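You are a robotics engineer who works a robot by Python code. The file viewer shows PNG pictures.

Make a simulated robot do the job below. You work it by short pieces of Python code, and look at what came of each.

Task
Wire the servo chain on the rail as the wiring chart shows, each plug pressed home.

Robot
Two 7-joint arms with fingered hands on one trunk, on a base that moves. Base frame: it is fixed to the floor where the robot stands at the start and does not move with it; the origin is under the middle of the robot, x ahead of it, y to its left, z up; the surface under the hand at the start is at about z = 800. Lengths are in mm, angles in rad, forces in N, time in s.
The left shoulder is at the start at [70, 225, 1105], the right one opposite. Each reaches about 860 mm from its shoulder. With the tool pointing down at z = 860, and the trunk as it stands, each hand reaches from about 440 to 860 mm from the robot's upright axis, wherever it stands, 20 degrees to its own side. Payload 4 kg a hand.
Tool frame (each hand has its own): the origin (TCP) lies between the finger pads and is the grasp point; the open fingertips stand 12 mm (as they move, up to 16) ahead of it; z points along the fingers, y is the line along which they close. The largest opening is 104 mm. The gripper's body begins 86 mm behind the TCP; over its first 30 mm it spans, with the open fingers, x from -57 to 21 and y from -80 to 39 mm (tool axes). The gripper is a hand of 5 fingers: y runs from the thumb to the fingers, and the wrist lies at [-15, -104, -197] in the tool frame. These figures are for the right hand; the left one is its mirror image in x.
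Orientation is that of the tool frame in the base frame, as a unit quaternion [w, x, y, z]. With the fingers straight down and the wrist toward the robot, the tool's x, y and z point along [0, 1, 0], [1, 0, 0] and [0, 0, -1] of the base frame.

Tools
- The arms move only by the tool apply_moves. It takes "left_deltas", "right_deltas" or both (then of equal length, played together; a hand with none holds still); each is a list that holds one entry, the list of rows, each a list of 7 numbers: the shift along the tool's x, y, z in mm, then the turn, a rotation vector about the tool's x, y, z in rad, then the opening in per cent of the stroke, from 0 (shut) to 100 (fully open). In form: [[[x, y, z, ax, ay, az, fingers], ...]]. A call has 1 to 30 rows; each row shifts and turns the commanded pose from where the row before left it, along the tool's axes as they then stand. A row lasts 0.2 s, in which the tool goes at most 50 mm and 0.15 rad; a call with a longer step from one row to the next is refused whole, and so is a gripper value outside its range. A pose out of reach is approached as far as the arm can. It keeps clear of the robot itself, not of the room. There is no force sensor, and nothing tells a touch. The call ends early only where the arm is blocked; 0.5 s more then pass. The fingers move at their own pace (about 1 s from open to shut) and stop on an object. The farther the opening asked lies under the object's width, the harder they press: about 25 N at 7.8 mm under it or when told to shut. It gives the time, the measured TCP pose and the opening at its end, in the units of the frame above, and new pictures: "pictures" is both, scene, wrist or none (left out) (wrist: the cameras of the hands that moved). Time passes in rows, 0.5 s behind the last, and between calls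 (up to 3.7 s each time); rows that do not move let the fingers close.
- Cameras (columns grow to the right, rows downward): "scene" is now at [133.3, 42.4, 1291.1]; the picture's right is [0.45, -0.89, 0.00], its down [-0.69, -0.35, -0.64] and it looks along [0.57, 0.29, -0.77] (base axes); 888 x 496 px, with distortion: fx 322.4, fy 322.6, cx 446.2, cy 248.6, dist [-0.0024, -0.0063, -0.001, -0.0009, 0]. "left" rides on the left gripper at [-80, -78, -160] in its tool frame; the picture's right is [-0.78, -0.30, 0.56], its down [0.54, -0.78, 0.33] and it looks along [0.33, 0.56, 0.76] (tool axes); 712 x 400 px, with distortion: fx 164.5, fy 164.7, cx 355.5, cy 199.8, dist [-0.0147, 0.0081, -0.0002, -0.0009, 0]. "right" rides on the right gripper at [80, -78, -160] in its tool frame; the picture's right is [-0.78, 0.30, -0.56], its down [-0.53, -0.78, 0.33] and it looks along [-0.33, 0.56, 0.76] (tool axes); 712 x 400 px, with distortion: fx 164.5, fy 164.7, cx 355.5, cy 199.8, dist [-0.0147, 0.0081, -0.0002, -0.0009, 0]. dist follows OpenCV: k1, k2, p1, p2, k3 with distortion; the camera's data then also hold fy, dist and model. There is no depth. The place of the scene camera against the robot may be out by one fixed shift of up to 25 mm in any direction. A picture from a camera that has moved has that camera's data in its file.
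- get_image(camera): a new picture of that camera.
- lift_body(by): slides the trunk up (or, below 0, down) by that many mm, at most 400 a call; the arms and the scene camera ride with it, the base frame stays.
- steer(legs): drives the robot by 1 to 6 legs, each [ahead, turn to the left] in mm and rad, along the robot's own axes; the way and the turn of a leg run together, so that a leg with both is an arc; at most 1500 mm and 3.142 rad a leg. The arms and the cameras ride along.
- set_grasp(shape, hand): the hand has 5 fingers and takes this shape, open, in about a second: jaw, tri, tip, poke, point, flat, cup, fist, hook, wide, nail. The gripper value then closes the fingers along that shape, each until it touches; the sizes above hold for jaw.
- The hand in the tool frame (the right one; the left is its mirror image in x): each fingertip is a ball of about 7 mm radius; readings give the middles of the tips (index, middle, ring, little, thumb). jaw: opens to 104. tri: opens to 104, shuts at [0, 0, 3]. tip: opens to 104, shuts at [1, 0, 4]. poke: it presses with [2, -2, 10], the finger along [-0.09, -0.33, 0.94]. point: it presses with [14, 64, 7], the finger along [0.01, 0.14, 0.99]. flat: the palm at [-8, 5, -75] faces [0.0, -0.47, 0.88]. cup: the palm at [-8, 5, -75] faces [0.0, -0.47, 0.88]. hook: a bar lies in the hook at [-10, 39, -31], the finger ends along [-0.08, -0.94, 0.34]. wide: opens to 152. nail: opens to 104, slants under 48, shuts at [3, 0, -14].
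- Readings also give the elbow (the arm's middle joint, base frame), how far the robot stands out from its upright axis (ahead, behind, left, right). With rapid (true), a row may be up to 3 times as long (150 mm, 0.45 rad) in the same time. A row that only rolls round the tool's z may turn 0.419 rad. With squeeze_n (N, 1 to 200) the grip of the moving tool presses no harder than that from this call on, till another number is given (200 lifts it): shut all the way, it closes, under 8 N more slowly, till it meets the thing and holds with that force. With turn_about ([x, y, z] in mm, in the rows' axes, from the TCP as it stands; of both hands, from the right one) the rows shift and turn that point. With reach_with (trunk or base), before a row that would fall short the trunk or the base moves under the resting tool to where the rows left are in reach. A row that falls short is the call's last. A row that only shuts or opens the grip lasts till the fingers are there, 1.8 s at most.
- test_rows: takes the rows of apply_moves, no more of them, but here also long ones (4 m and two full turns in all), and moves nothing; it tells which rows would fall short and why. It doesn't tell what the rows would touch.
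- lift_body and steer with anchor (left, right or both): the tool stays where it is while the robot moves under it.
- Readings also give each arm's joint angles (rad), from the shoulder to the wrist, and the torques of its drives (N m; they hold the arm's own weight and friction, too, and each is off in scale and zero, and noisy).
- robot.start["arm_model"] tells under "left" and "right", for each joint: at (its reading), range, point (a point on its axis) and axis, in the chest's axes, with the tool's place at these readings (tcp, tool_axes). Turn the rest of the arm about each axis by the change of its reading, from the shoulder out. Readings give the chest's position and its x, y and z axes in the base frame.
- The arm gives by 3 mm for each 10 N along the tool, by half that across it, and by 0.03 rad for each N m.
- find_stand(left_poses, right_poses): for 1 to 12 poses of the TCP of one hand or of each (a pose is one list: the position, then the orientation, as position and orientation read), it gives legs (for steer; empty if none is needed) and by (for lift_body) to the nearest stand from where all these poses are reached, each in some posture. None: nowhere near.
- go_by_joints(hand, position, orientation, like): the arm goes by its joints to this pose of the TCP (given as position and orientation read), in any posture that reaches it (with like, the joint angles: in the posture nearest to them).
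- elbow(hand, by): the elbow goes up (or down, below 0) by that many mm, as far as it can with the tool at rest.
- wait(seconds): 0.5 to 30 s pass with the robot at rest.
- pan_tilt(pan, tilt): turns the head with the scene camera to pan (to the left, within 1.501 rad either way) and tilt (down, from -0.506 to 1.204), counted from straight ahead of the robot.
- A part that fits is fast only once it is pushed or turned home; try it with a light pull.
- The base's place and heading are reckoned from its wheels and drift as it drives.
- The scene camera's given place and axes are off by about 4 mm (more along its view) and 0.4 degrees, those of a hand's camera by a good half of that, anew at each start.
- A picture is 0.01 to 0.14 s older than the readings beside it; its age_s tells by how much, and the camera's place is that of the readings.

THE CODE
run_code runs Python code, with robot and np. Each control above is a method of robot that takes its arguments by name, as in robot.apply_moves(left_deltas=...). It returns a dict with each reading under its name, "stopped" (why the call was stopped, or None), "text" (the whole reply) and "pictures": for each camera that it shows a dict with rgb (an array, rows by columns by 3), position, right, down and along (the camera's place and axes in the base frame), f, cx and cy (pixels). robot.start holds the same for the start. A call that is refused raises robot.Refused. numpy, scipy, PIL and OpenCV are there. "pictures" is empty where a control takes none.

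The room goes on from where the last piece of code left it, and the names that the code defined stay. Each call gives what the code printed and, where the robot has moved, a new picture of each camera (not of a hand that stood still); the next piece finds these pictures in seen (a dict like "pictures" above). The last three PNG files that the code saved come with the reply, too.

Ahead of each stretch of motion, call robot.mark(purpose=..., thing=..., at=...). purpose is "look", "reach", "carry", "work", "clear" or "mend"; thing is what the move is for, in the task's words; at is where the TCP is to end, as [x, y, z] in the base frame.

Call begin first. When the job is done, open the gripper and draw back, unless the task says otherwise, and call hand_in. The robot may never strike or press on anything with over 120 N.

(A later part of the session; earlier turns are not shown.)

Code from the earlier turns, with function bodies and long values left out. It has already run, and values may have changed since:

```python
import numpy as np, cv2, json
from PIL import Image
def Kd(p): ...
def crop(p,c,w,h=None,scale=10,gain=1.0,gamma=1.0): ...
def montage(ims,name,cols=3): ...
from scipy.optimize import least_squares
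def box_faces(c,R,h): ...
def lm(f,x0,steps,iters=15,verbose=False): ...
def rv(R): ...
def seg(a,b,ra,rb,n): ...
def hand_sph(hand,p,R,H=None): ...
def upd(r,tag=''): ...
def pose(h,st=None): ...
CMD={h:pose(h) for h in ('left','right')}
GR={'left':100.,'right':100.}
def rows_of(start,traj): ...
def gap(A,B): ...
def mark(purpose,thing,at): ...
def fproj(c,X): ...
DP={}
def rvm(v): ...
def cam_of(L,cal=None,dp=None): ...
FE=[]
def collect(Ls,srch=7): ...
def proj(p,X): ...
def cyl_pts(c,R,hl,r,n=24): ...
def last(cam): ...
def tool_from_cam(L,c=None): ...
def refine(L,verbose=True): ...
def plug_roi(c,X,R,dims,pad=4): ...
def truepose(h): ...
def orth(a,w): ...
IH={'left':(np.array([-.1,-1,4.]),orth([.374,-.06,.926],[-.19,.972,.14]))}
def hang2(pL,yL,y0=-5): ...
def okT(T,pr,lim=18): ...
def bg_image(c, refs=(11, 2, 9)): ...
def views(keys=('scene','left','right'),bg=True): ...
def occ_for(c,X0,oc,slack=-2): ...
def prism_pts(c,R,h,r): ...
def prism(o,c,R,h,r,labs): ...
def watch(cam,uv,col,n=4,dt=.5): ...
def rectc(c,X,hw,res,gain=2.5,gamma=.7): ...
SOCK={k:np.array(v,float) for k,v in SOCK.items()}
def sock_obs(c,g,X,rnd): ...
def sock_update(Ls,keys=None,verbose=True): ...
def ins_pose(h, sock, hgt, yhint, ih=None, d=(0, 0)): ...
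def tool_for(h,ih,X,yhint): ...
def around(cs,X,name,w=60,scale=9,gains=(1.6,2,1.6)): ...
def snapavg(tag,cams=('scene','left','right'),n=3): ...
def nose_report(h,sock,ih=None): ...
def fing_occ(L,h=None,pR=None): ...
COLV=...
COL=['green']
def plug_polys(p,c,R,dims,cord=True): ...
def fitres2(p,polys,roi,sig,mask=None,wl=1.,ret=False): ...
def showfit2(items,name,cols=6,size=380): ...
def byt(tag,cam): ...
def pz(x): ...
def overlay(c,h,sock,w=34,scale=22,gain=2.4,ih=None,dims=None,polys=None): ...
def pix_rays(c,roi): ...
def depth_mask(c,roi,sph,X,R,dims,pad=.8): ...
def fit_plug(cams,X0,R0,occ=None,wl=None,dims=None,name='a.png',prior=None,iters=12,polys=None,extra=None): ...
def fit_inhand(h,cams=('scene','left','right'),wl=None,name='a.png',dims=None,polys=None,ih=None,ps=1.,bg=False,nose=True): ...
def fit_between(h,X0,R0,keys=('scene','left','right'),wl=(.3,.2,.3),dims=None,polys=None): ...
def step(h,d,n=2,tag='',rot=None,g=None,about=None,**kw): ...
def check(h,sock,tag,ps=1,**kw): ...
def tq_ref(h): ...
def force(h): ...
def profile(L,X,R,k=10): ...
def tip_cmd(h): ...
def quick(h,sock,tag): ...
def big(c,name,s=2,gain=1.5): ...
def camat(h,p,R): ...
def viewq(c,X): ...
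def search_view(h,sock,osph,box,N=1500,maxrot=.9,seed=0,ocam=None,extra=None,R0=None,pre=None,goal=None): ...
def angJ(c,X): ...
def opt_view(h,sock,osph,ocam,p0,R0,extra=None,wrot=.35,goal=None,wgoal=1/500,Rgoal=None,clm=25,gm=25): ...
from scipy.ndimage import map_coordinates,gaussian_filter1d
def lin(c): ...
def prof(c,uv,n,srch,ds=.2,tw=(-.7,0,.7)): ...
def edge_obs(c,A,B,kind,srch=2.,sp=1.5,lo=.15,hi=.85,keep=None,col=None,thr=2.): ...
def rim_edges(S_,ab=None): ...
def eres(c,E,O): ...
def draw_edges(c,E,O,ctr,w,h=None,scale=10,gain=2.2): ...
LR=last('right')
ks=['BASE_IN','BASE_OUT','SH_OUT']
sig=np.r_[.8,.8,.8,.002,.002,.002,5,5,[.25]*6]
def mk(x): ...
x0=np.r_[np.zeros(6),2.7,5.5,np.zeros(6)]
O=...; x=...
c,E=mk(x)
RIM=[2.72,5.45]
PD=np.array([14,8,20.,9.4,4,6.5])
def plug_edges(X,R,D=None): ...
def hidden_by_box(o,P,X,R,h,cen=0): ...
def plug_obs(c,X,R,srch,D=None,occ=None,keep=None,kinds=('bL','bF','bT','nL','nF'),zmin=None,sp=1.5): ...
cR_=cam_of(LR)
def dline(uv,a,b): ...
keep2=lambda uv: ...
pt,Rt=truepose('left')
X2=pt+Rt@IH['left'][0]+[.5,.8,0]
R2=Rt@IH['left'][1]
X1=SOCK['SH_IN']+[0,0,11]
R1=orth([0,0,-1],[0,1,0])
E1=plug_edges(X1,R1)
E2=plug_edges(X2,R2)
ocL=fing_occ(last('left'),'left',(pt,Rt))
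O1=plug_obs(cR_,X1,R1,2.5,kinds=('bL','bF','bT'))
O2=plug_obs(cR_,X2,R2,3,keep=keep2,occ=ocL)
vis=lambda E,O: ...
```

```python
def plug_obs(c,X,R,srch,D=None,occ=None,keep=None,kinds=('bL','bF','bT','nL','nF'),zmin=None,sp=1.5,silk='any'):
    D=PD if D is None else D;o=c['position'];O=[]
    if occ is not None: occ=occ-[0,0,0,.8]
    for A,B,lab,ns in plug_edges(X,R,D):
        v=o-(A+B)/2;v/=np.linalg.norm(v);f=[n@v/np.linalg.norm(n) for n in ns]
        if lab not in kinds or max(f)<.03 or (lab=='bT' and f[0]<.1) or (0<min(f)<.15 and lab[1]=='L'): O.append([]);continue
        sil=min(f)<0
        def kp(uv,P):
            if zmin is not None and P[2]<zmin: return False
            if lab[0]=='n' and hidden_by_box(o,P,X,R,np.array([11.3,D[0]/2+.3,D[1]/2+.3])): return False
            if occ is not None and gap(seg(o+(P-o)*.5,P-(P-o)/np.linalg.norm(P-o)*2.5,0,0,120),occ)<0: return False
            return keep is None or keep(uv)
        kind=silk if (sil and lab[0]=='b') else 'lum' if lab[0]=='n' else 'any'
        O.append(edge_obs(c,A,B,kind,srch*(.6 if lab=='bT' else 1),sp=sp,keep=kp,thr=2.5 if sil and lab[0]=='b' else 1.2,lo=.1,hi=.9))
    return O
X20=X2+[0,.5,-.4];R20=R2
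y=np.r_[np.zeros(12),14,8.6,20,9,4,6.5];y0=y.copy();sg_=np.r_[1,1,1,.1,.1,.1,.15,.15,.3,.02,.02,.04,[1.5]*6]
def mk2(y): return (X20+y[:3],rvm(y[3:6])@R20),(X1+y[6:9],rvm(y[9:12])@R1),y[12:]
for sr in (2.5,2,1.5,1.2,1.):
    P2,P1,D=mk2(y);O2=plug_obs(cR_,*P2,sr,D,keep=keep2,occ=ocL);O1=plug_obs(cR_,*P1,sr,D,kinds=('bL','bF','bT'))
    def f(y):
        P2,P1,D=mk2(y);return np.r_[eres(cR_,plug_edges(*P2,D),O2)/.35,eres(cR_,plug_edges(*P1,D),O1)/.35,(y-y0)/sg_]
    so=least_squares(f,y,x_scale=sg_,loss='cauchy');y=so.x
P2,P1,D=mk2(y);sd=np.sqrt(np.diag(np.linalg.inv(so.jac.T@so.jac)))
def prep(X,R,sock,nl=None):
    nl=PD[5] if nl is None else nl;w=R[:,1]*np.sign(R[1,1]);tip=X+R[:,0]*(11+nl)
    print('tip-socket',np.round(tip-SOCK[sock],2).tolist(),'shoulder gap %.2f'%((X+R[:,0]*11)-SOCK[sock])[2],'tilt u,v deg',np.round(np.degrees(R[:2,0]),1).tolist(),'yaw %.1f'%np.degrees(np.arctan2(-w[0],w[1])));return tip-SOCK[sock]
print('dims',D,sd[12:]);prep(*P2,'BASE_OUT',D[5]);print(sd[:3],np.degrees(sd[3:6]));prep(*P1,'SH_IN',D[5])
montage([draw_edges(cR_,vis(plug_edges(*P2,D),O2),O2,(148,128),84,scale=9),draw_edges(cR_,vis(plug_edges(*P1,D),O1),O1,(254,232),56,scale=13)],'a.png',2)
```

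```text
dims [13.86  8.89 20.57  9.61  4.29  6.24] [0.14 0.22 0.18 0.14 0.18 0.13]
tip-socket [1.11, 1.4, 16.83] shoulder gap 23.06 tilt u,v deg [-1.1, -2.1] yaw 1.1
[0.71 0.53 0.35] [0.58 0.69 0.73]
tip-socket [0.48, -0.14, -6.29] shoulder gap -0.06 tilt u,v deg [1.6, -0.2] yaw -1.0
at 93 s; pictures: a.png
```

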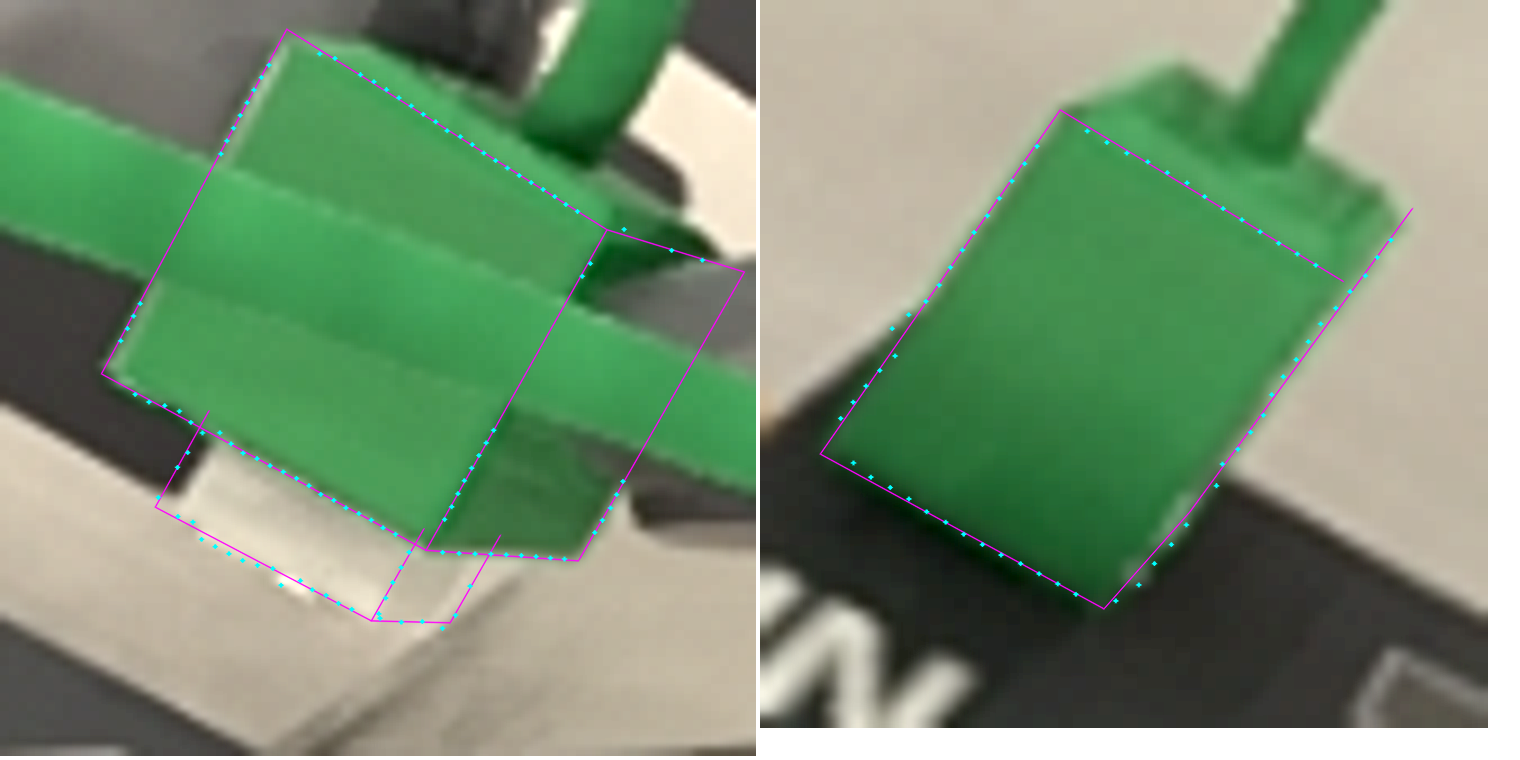

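```python
PD=np.array([13.9,8.9,20.6,9.6,4.3,6.25]);DIM=[22,13.9,8.9,6.25,9.6,4.3,0];NOSE=17.25
USED={'SH_IN'};FLAT=['BUS','ELB_IN','BASE_IN','BASE_OUT','SH_IN','SH_OUT']
def plug_polys(p,c,R,dims,cord=True):
    L,W,T_,nl,nw,nt,rr=dims;o=np.array(p['position']);ch=1.4
    def bx(cc,h,labs):
        F=box_faces(cc,R,h);return [(labs[i],q) for i,(q,n) in enumerate(F) if n@(o-q.mean(0))>0]
    body=bx(c+R[:,0]*ch/2,[(L-ch)/2,W/2,T_/2],[1,2,3,4,5,6]);nose=bx(c+R[:,0]*(L+nl)/2,[nl/2,nw/2,nt/2],[7,7,8,8,9,9])
    sg=np.array([[0,1,1],[0,1,-1],[0,-1,-1],[0,-1,1]]);cap=[(2,c+np.r_[sg*[0,W/2,T_/2]+[-L/2+ch,0,0],sg*[0,W/2-ch,T_/2-ch]+[-L/2,0,0]]@R.T)]
    cd=[(10,cyl_pts(c-R[:,0]*(L+6)/2,R,3,1.6,8))] if cord else []
    front=R[:,0]@(o-c)
    return (cd+cap+body+nose) if front>L/2 else (nose+body+cap+cd) if front<-L/2 else (cd+cap+nose+body)
def both_sph(st=None): return np.concatenate([hand_sph(h,*pose(h,st))[:-2] for h in ('left','right')])
def refine2(L,extra=None,verbose=True,skip=(),show=None):
    refine(L,False);O=collect([L],3);XF=np.array([FE[o[1]]['X'] for o in O]).reshape(-1,3);UF=np.array([o[2] for o in O]).reshape(-1,2)
    c=cam_of(L);occ=both_sph(L['st']);occ=occ if extra is None else np.r_[occ,extra];ks=[]
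    for k in FLAT:
        if k in USED or k in skip or (SOCK[k]-c['position'])@c['along']<20: continue
        q=proj(c,np.array([e[0] for e in rim_edges(SOCK[k])]));ar=cv2.contourArea(q.astype(np.float32));per=np.linalg.norm(q-np.roll(q,1,0),axis=1).max()
        if ar/per>3.0 and q.min()>5 and q[:,0].max()<706 and q[:,1].max()<394 and gap(seg(c['position']+(SOCK[k]-c['position'])*.3,SOCK[k],0,0,60),occ)>1: ks.append(k)
    if not ks: 
        if verbose: print('refine2',L['cam'],len(O),'no rims',DP.get(L['n']))
        return c
    E=[e for k in ks for e in rim_edges(SOCK[k])];d=DP.get(L['n'],np.zeros(6)).copy();sig=np.array([.8,.8,.8,.002,.002,.002])
    if len(O)<4:
        gI=c['rgb'].mean(2);best=None;pts=np.concatenate([np.linspace(e[0],e[1],8) for e in E]);ctr=np.concatenate([SOCK[k]+(np.concatenate([np.linspace(e[0],e[1],8) for e in rim_edges(SOCK[k])])-SOCK[k])*[1.5,1.3,1] for k in ks])
        for du in np.arange(-2.5,2.6,.5):
            for dv in np.arange(-2.5,2.6,.5):
                cc=cam_of(L,None,d+[du,dv,0,0,0,0]);a,b=proj(cc,pts),proj(cc,ctr);sc=np.minimum(map_coordinates(gI,a.T[::-1],order=1)-map_coordinates(gI,b.T[::-1],order=1),40).mean()
                if best is None or sc>best[0]: best=(sc,du,dv)
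        d[:2]+=best[1:]
    for sr in (1.5,1.1):
        c=cam_of(L,None,d);OE=[edge_obs(c,*e,'ridge',sr) for e in E];wr=.3*np.sqrt(max(1,sum(map(len,OE))/40))
        f=lambda d:np.r_[eres(cam_of(L,None,d),E,OE)/wr,((fproj(cam_of(L,None,d),XF)-UF)/.25).ravel() if len(O) else [],d/sig]
        d=least_squares(f,d,x_scale=sig,loss='soft_l1').x
    DP[L['n']]=d;c=cam_of(L)
    if verbose: print('refine2',L['cam'],len(O),ks,sum(map(len,OE)),'med %.2f'%np.median(np.abs(eres(c,E,OE))),d[:3],np.degrees(d[3:]))
    if show: montage([draw_edges(c,E,OE,proj(c,SOCK[k]),40,scale=12) for k in ks],show,3)
    return c
def fit2(h,sock,keep=None,ps=1.,wown=1.,seated=False,srs=(3,2,1.4,1.1),name='a.png',kinds=('bL','bF','bT','nL','nF'),dX=0,skip=()):
    oh='left' if h=='right' else 'right';pt,Rt=truepose(h);pl=np.r_[pt+Rt@IH[h][0],13][None]
    co=refine2(last(oh),pl,skip=skip);cs=refine2(last(h),pl,skip=skip);pt,Rt=truepose(h);X0=pt+Rt@IH[h][0];R0=Rt@IH[h][1];oc=fing_occ(last(h),h,(pt,Rt))
    x=np.r_[np.zeros(3)+dX,0,0,0];st_=np.array([.2,.2,.2,.02,.02,.02]);P=lambda x:(X0+x[:3],rvm(x[3:])@R0)
    for sr in srs:
        X,R=P(x);O=plug_obs(co,X,R,sr,occ=oc,keep=keep,zmin=SOCK[sock][2]+.7 if seated else None,kinds=kinds)
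        roi=plug_roi(cs,X,R,DIM,3);m=depth_mask(cs,roi,oc,X,R,DIM);r0=fitres2(cs,plug_polys(cs,X,R,DIM),roi,.55,m,0);s0=np.sqrt((r0**2).sum()/m.sum());ne=np.sqrt(max(1,sum(map(len,O))/50))
        def f(x):
            X,R=P(x);e=eres(co,plug_edges(X,R),O)/.35;e=np.sign(e)*np.sqrt(np.log1p(e*e))/ne
            return np.r_[e,wown*fitres2(cs,plug_polys(cs,X,R,DIM),roi,.55,m,0)/s0/2.5,x[:3]/1.2/ps,x[3:]/.06/ps]
        x,sd,rms=lm(f,x,st_,8)
    X,R=P(x);IH[h]=((X-pt)@Rt,Rt.T@R);print('in tool',np.round(IH[h][0],2).tolist(),'axis',np.round(IH[h][1][:,0],3).tolist(),'change',x[:3],np.degrees(x[3:]),'n',sum(map(len,O)),'med %.2f'%np.median(np.abs(eres(co,plug_edges(X,R),O))))
    d=prep(X,R,sock);print('true-cmd',pt-CMD[h][0],np.degrees(rv(Rt@CMD[h][1].T)))
    q=proj(co,np.array([e[i] for e in plug_edges(X,R)+rim_edges(SOCK[sock]) for i in (0,1)]));w=int(np.ptp(q,axis=0).max()+14)
    montage([draw_edges(co,vis(plug_edges(X,R),O)+rim_edges(SOCK[sock]),O,(q.max(0)+q.min(0))/2,w,scale=max(3,760//w)),overlay(cs,h,sock)],name,2);return d,X,R
IH['left']=((P2[0]-pt)@Rt,Rt.T@P2[1])
d,X,R=fit2('left','BASE_OUT',keep2)
```

```text
refine2 right 1 ['BASE_IN', 'BASE_OUT', 'SH_OUT'] 113 med 0.08 [0.52 1.35 0.39] [ 0.02 -0.    0.06]
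refine2 left 9 ['ELB_IN', 'BASE_IN', 'SH_OUT'] 35 med 0.09 [-0.18 -0.78  0.24] [-0.18  0.03 -0.08]
in tool [-1.74, -0.53, 6.85] axis [0.385, -0.009, 0.923] change [-0.73 -0.71  0.63] [ 0.91 -0.97 -0.38] n 110 med 0.11
tip-socket [0.65, 0.99, 17.22] shoulder gap 23.47 tilt u,v deg [-0.1, -1.2] yaw 0.7
true-cmd [1.32 1.2  0.07] [-0.05 -0.33  0.18]
at 93 s; pictures: a.png
```

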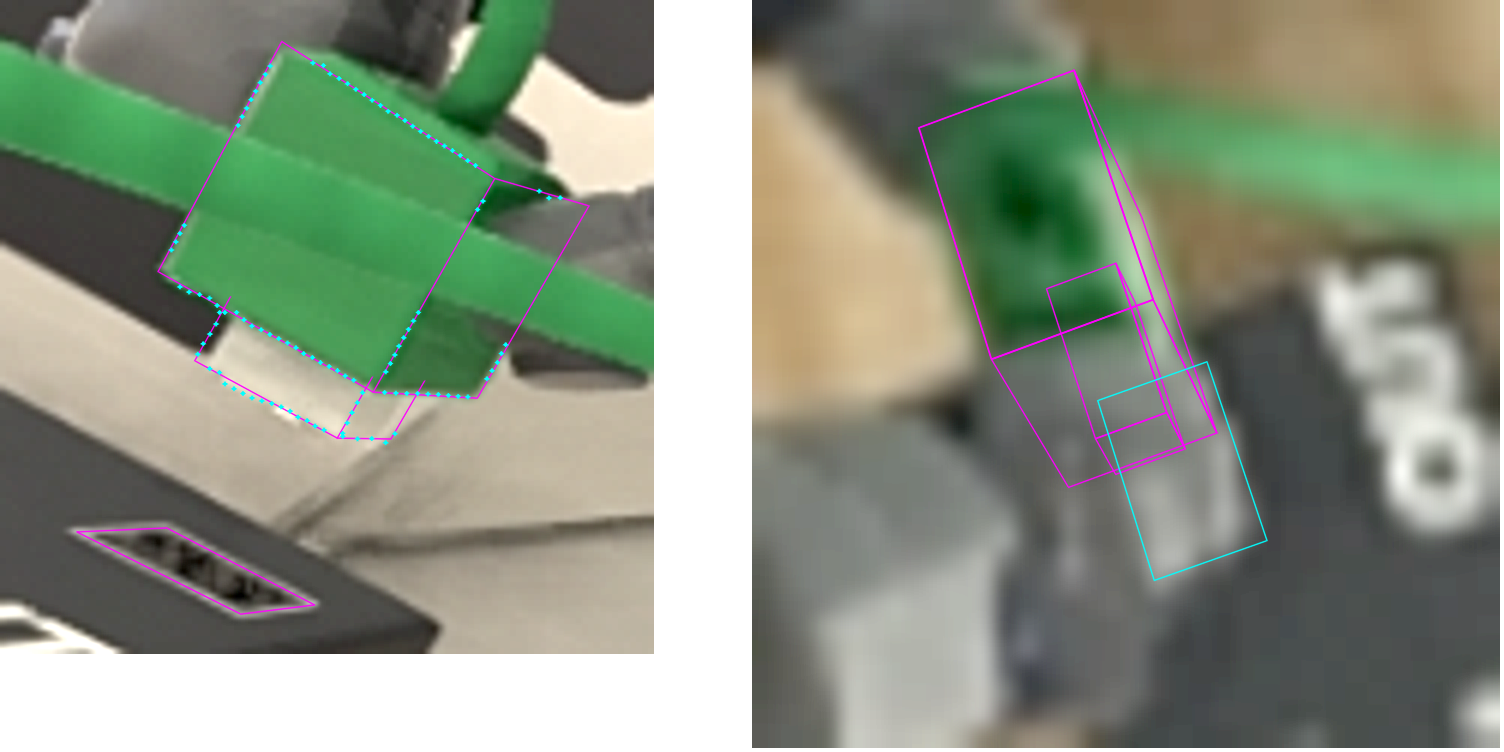

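```python
def align(h,sock,X,R,hgt,n=3,tag='',d=(0,0),gain=1.,nl=None,rnd=False):
    nl=NOSE if nl is None else nl
    if rnd: ax=np.cross(R[:,0],[0,0,-1]);w=ax/max(np.linalg.norm(ax),1e-9)*np.arcsin(np.linalg.norm(ax))
    else: w=rv(orth([0,0,-1],[0,np.sign(R[1,1]),0])@R.T)
    tip=X+R[:,0]*nl;dv=SOCK[sock]+[d[0],d[1],hgt]-tip;ab=tip-(truepose(h)[0]-CMD[h][0])
    print('align rot',np.degrees(w*gain),'shift',dv);return step(h,dv,n,tag,rot=w*gain,about=ab)
mark('work','green plug into BASE OUT',CMD['left'][0]-[0,0,23])
align('left','BASE_OUT',X,R,1.8,3,'mouthBO')
snapavg('mouthBO',('left','right'),4);tq_ref('left')
def cordkeep(c,col,a,b,w=8.5): return lambda uv:dline(uv,a,b)>w
im,o=crop(last('right')['p'],(135,155),110,110,scale=7,gain=2.2,gamma=.8);Image.fromarray(im).save('b.png');print(o)
d,X,R=fit2('left','BASE_OUT',None)
```

```text
align rot [ 1.23 -0.16 -0.65] shift [ -0.65  -0.99 -15.42]
step left [ -0.65  -0.99 -15.42] read err [3.05 0.28 1.06] open 10.5 tq [14.16, -5.4, 3.77, 3.24, 0.6, 0.48, 0.01]
(80, 100)
refine2 right 1 ['BASE_IN', 'BASE_OUT', 'SH_OUT'] 112 med 0.12 [0.81 0.91 1.14] [ 0.08 -0.05  0.05]
refine2 left 8 ['ELB_IN', 'BASE_IN', 'SH_OUT'] 36 med 0.13 [-0.31 -0.28  0.63] [-0.05  0.05 -0.04]
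in tool [-1.94, -0.47, 6.59] axis [0.379, -0.001, 0.926] change [-0.08 -0.05  0.32] [-0.47  0.41 -0.09] n 120 med 0.15
tip-socket [-0.25, -0.7, 2.75] shoulder gap 8.99 tilt u,v deg [-0.7, -0.5] yaw 0.1
true-cmd [1.4  0.73 0.67] [-0.12 -0.01  0.38]
at 94 s; pictures: scene, left, b.png, a.png
```

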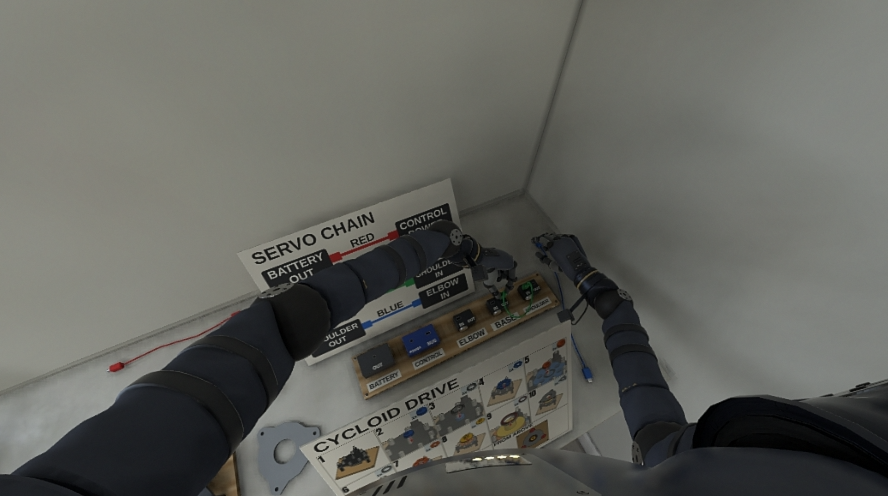

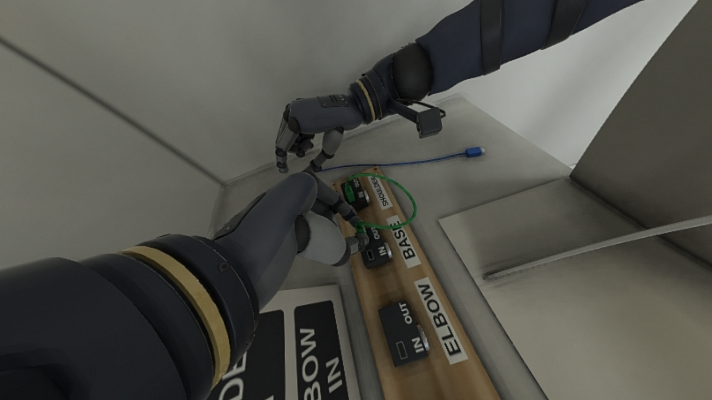

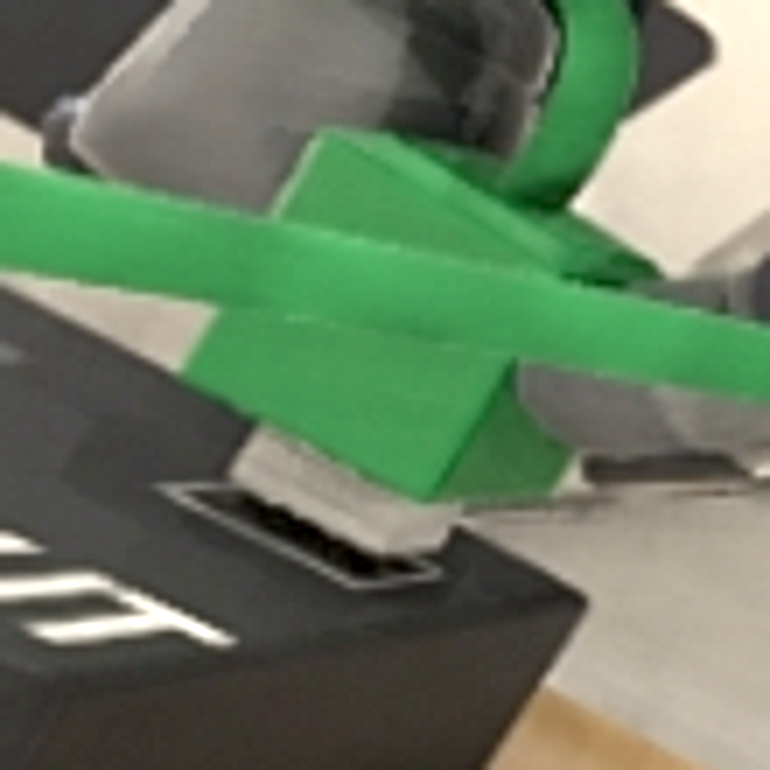

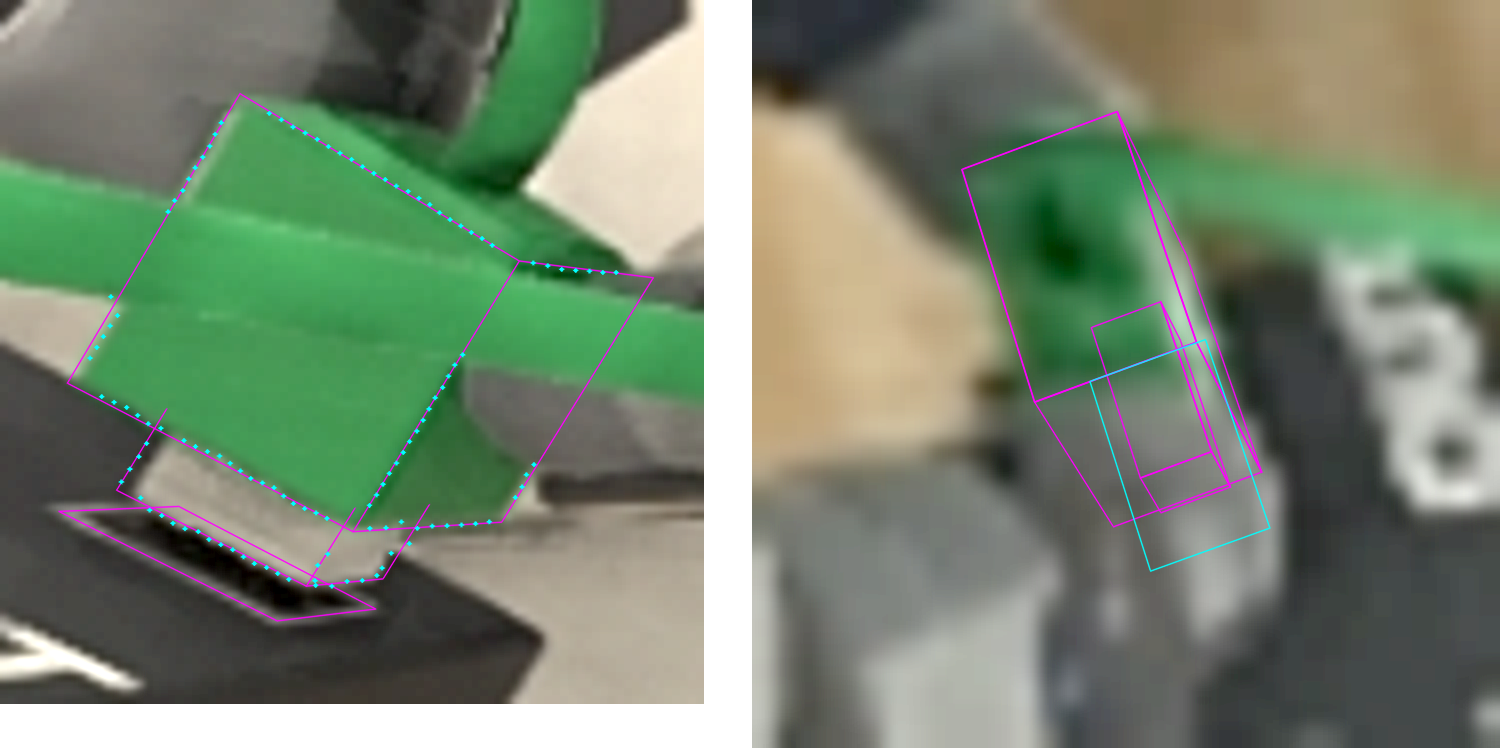

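```python
def feed(h,sock,X,R,hs,tag='',d=(0,0),gain=.7,nl=None,rnd=False,rot=None):
    # one call: correction in the first row, then straight down through the listed tip heights
    nl=NOSE if nl is None else nl
    if rnd: ax=np.cross(R[:,0],[0,0,-1]);w=ax/max(np.linalg.norm(ax),1e-9)*np.arcsin(np.linalg.norm(ax))
    else: w=rv(orth([0,0,-1],[0,np.sign(R[1,1]),0])@R.T)
    w=w*gain if rot is None else rot;tip=X+R[:,0]*nl;ab=tip-(truepose(h)[0]-CMD[h][0]);p,Rc=CMD[h];Q=rvm(w)
    tr=[(ab+Q@(p-ab)+SOCK[sock]+[d[0],d[1],z]-tip,Q@Rc,GR[h]) for z in hs]
    upd(robot.apply_moves(**{h+'_deltas':[rows_of(CMD[h],tr)]}),tag);CMD[h]=tr[-1][:2];print('feed rot',np.degrees(w),'shift',CMD[h][0]-p)
def look2(h,sock,tag,**kw):
    snapavg(tag,('left','right'),3);o=fit2(h,sock,**kw);force(h);return o
feed('left','BASE_OUT',X,R,[1.8,.5,-1.2,-3],'inBO')
d,X,R=look2('left','BASE_OUT','inBO',seated=True)
```

```text
feed rot [ 0.37 -0.52 -0.08] shift [ 0.04  0.55 -5.71]
refine2 right 1 ['BASE_IN', 'BASE_OUT', 'SH_OUT'] 66 med 0.15 [0.81 1.26 1.32] [ 0.05 -0.   -0.03]
refine2 left 9 ['ELB_IN', 'BASE_IN', 'SH_OUT'] 36 med 0.14 [-0.45  0.44 -0.21] [0.01 0.04 0.01]
in tool [-2.61, -0.56, 6.02] axis [0.37, -0.034, 0.929] change [-0.4   0.08  0.79] [1.85 0.57 1.  ] n 91 med 0.16
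tip-socket [-0.54, -0.36, -0.32] shoulder gap 5.92 tilt u,v deg [-1.0, 2.0] yaw 0.8
true-cmd [ 1.51 -0.41  2.53] [0.23 0.18 0.15]
force by hand [-0.39 -0.96 -4.77]
at 95 s; pictures: scene, left, a.png
```

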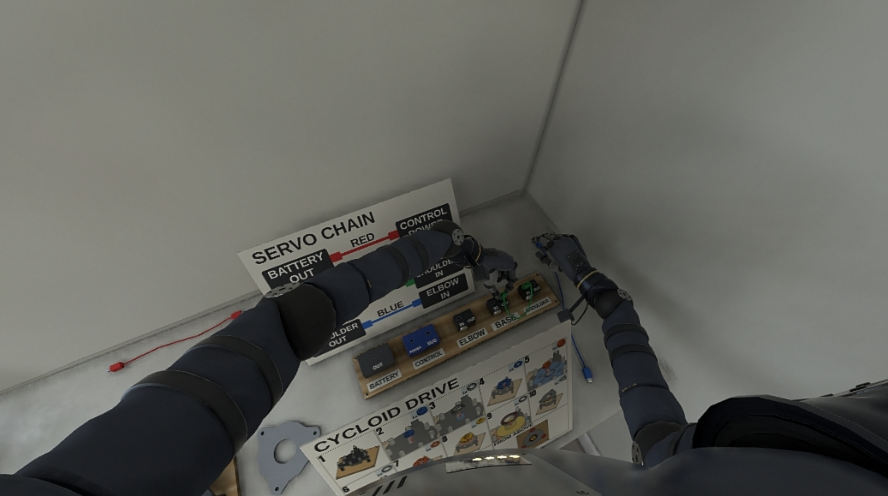

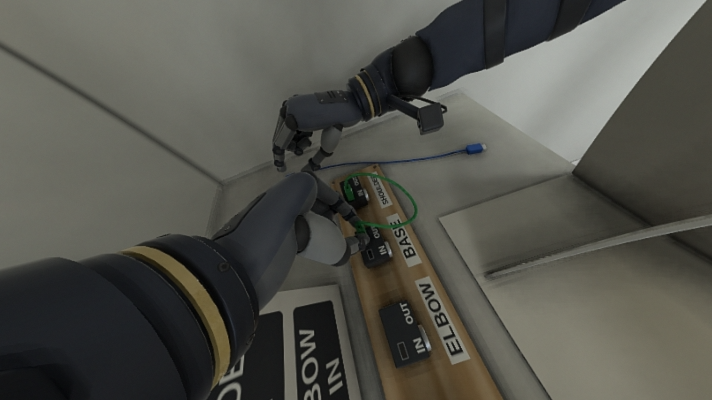

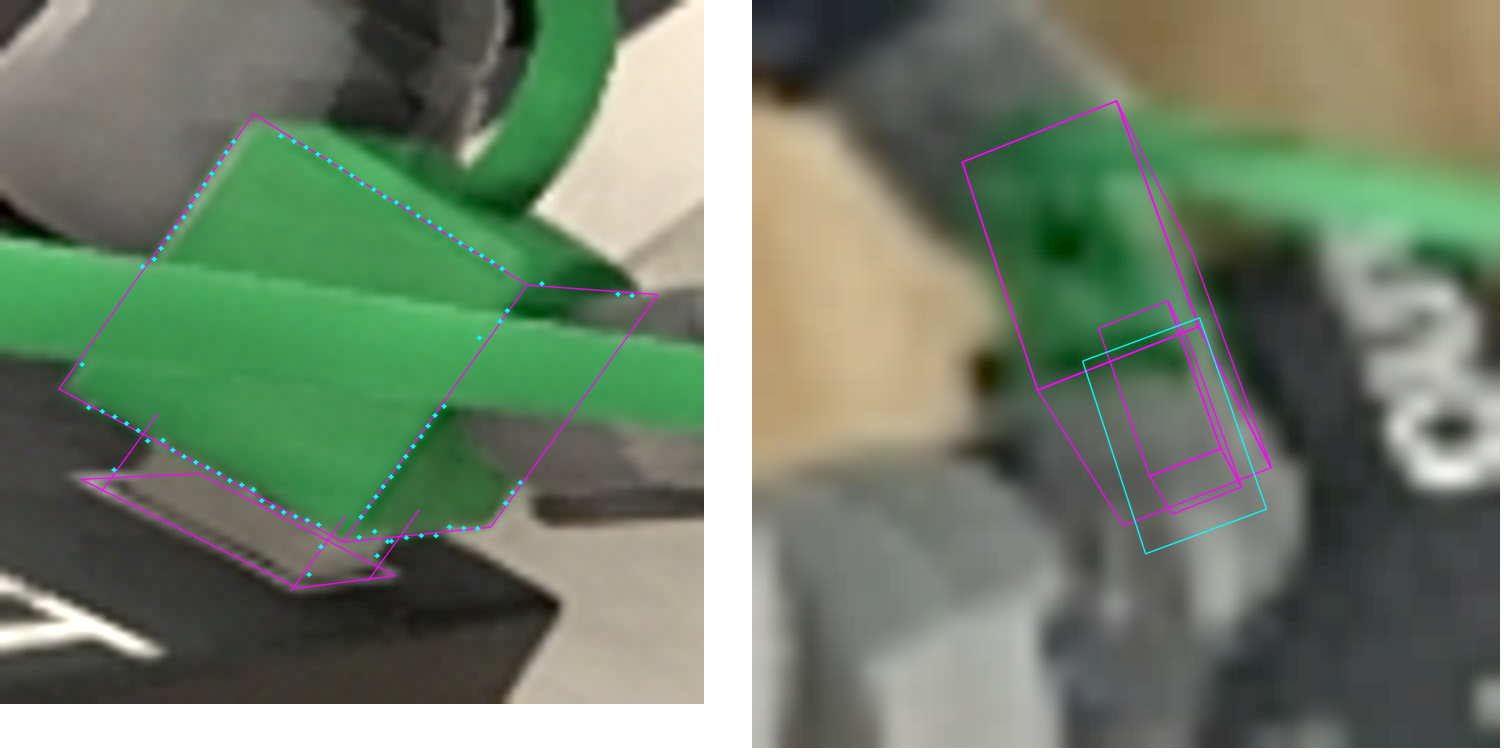

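```python
snapavg('inBO2',('right',),8)
ims=[crop(byt('mouthBO','right')['p'],(126,172),56,40,scale=13,gain=3.2,gamma=.75)[0],crop(last('right')['p'],(126,172),56,40,scale=13,gain=3.2,gamma=.75)[0]]
montage(ims,'a.png',2)
```

```text
at 95 s; pictures: a.png
```

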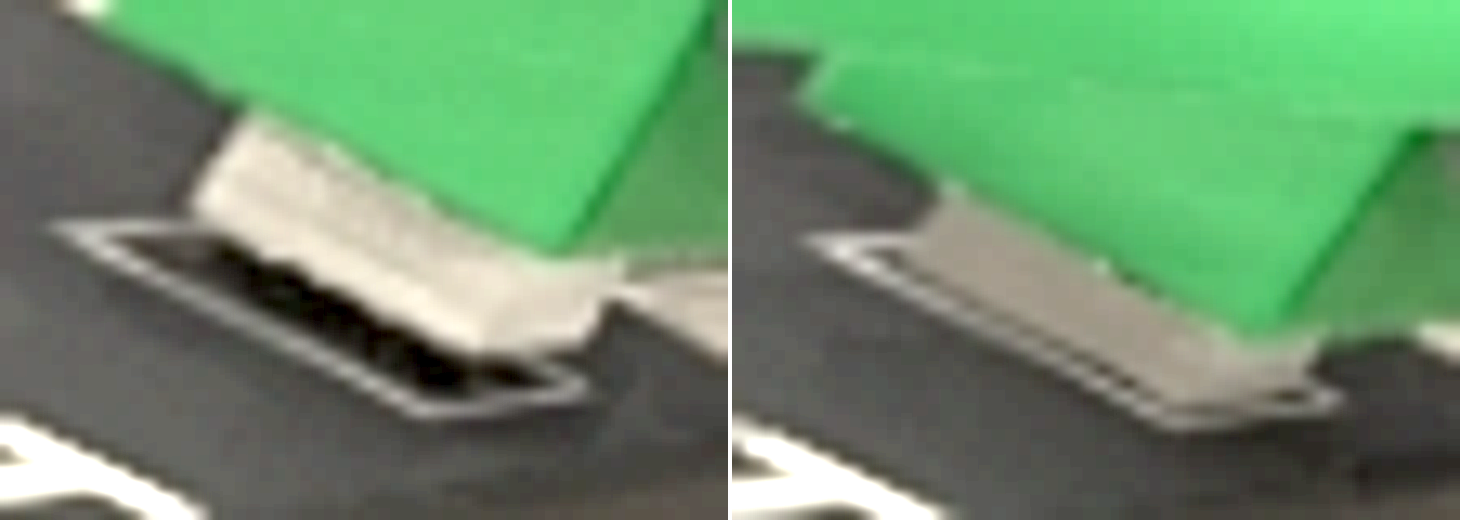

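```python
step('left',[.45,1.8,-1.0],2,'inBO3')
d,X,R=look2('left','BASE_OUT','inBO3',seated=True)
montage([crop(last('right')['p'],(126,172),56,40,scale=13,gain=3.2,gamma=.75)[0]],'b.png',1)
```

```text
step left [ 0.45  1.8  -1.  ] read err [ 2.81 -1.31  2.97] open 10.6 tq [12.23, -3.78, 2.02, 1.39, 0.07, 0.04, -0.16]
refine2 right 1 ['BASE_IN', 'BASE_OUT', 'SH_OUT'] 62 med 0.07 [0.91 1.14 1.25] [ 0.08 -0.01 -0.02]
refine2 left 8 ['ELB_IN', 'BASE_IN', 'SH_OUT'] 34 med 0.13 [-0.21  0.1   0.57] [-0.04  0.03 -0.04]
in tool [-2.54, -0.37, 6.0] axis [0.343, 0.004, 0.939] change [ 0.08 -0.19 -0.01] [-2.18  1.59  0.26] n 92 med 0.16
tip-socket [-0.58, -0.34, -0.59] shoulder gap 5.66 tilt u,v deg [-2.5, -0.3] yaw 1.1
true-cmd [ 1.41 -1.3   3.28] [0.12 0.13 0.17]
force by hand [-0.52  1.55 -4.64]
at 96 s; pictures: scene, a.png, b.png
```

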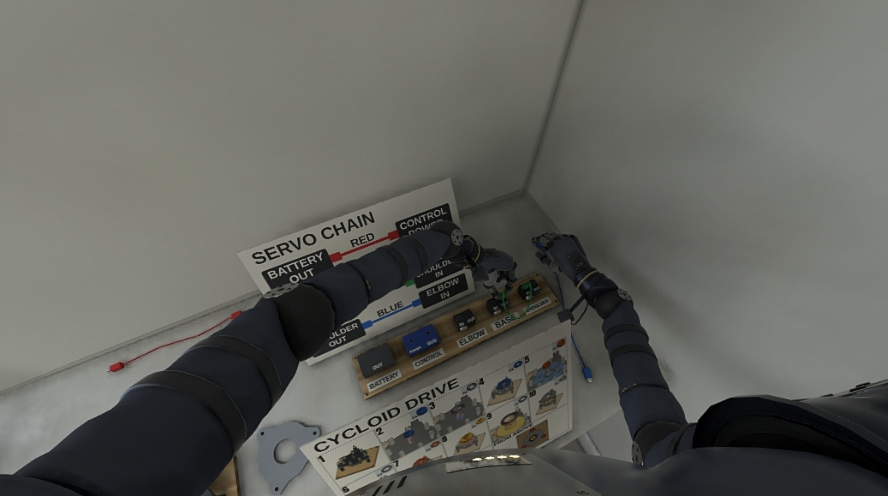

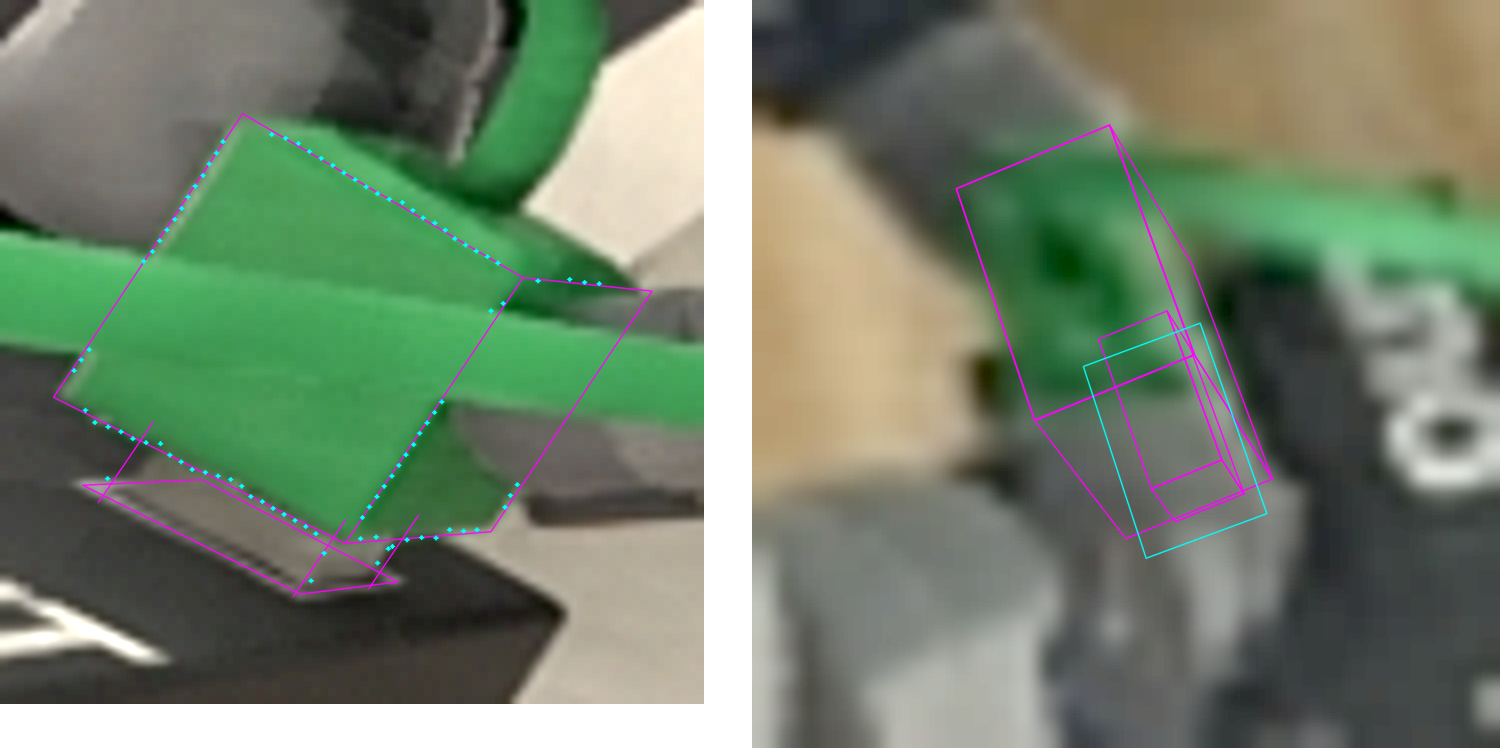

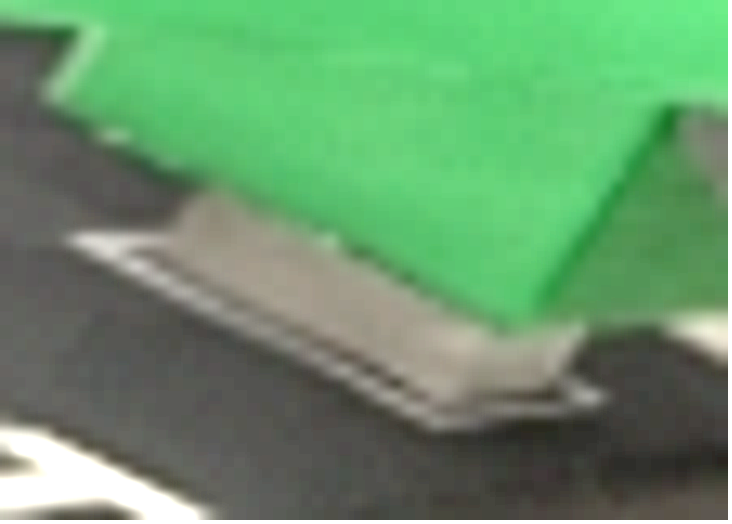

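```python
def edge_obs(c,A,B,kind,srch=2.,sp=1.5,lo=.15,hi=.85,keep=None,col=None,thr=2.,dom=.5):
    a,b=proj(c,np.array([A,B]));N=max(2,int(np.linalg.norm(b-a)*(hi-lo)/sp));out=[]
    for t in np.linspace(lo,hi,N):
        X=A+(B-A)*t;uv,u2=proj(c,np.array([X,X+(B-A)*.01]));d=(u2-uv)/np.linalg.norm(u2-uv);n=np.array([d[1],-d[0]])
        if not(4<uv[0]<c['rgb'].shape[1]-4 and 4<uv[1]<c['rgb'].shape[0]-4): continue
        if keep is not None and not keep(uv,X): continue
        s_,I=prof(c,uv,n,srch+1)
        if kind=='ridge': g=-gaussian_filter1d(I.mean(1),3,order=2)*25
        else:
            G=gaussian_filter1d(I,2,axis=0,order=1)*5
            g=np.abs(G@COLV[col or COL[0]])/np.linalg.norm(COLV[col or COL[0]]) if kind=='col' else np.abs(G.mean(1)) if kind=='lum' else np.linalg.norm(G,axis=1)/1.7
        w=g*np.exp(-(s_/srch)**2/3)*(np.abs(s_)<=srch);pk=[i for i in range(1,len(g)-1) if g[i]>=g[i-1] and g[i]>g[i+1] and w[i]>0]
        if not pk: continue
        i=max(pk,key=lambda i:w[i])
        if g[i]<thr or g[i]<dom*g[max(0,i-10):i+11].max(): continue
        ds=.2*.5*(g[i-1]-g[i+1])/(g[i-1]-2*g[i]+g[i+1]);out.append((t,uv+n*(s_[i]+ds),n,g[i]))
    return out
tags=['hoverBO2','mouthBO','inBO3'];Lr_=[byt(t,'right') for t in tags];Ll_=[byt(t,'left') for t in tags];cs_=[cam_of(L) for L in Lr_]
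Ps=[]
for L in Ll_:
    p_,R_=tool_from_cam(L);Ps.append((p_+R_@np.array([-1.9,-.5,6.7]),R_@orth([.38,0,.925],[0,1,0]),fing_occ(L,'left',(p_,R_))))
Ps[2]=(X,R,Ps[2][2])
keeps=[keep2,lambda uv:dline(uv,(80,131),(190,150))>9,lambda uv:dline(uv,(98,140),(160,149))>7.5]
y=np.r_[np.zeros(18),13.7,8.8,20.6,8.8,3.8,6.25];y0=y.copy();sg_=np.r_[[.5,1,1,.06,.06,.06]*3,[1.]*6]
def mk3(y): return [(Ps[i][0]+y[6*i:6*i+3],rvm(y[6*i+3:6*i+6])@Ps[i][1]) for i in range(3)],y[18:]
for sr in (2.5,2,1.6,1.3):
    PP,D=mk3(y);OO=[plug_obs(cs_[i],*PP[i],sr,D,keep=keeps[i],occ=Ps[i][2],zmin=SOCK['BASE_OUT'][2]+.8,sp=1.) for i in range(3)]
    def f(y):
        PP,D=mk3(y);return np.r_[np.concatenate([eres(cs_[i],plug_edges(*PP[i],D),OO[i]) for i in range(3)])/.35,(y-y0)/sg_*1.5]
    so=least_squares(f,y,x_scale=sg_,loss='soft_l1');y=so.x
PP,D=mk3(y);print(D)
for i in range(3): prep(*PP[i],'BASE_OUT',D[5])
montage([draw_edges(cs_[i],vis(plug_edges(*PP[i],D),OO[i])+rim_edges(SOCK['BASE_OUT']),OO[i],proj(cs_[i],PP[i][0]+PP[i][1][:,0]*11),66,50,scale=11,gain=2.6) for i in range(3)],'a.png',2)
```

```text
[13.76  8.81 20.64  8.99  3.47  6.85]
tip-socket [0.81, 1.08, 16.5] shoulder gap 23.35 tilt u,v deg [-0.1, -1.5] yaw 1.2
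tip-socket [-0.05, -0.69, 2.22] shoulder gap 9.07 tilt u,v deg [0.0, -0.5] yaw 0.3
tip-socket [-0.78, -0.58, -1.11] shoulder gap 5.73 tilt u,v deg [-2.4, -0.6] yaw 1.5
at 96 s; pictures: a.png
```

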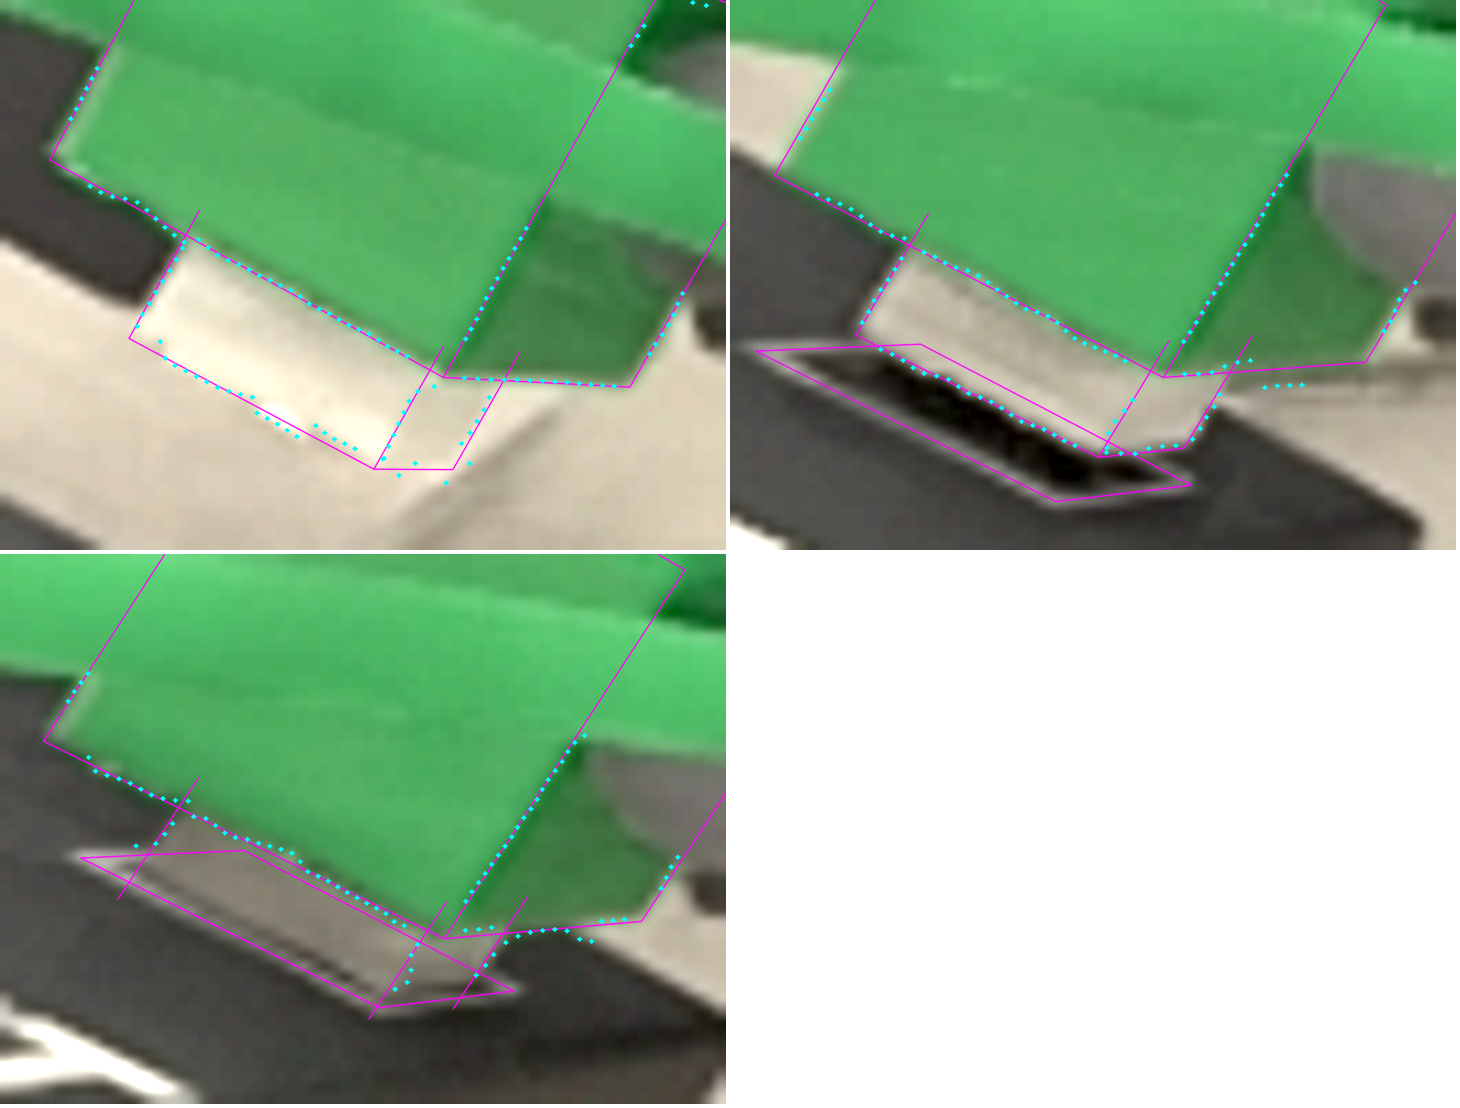

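```python
PD=np.array([13.8,8.8,20.6,9.0,3.55,6.9]);DIM=[22,13.8,8.8,6.9,9.0,3.55,0];NOSE=17.9
step('left',[-.7,1.1,-2.0],3,'inBO4',rot=np.radians([0,0,-1.3]),about=tip_cmd('left'))
d,X,R=look2('left','BASE_OUT','inBO4',seated=True)
montage([crop(last('right')['p'],(126,172),56,40,scale=13,gain=3.2,gamma=.75)[0]],'b.png',1)
```

```text
step left [-0.7  1.1 -2. ] read err [ 1.3  -1.99  3.37] open 10.6 tq [11.99, -3.45, 0.8, 0.27, -0.37, -0.26, -0.19]
refine2 right 1 ['BASE_IN', 'SH_OUT'] 55 med 0.08 [0.88 1.07 1.19] [ 0.09 -0.03  0.04]
refine2 left 8 ['ELB_IN', 'BASE_IN', 'SH_OUT'] 34 med 0.09 [-0.63 -0.4   0.65] [-0.04  0.06 -0.02]
in tool [-2.15, -0.34, 5.6] axis [0.376, 0.019, 0.926] change [ 0.51 -0.03  0.23] [-0.88 -2.06 -0.97] n 89 med 0.15
tip-socket [-0.32, -0.05, -2.2] shoulder gap 4.69 tilt u,v deg [-0.3, -1.5] yaw -1.1
true-cmd [ 1.18 -1.65  4.12] [-0.26 -0.04  0.33]
force by hand [-0.62  2.77 -6.31]
at 97 s; pictures: scene, a.png, b.png
```

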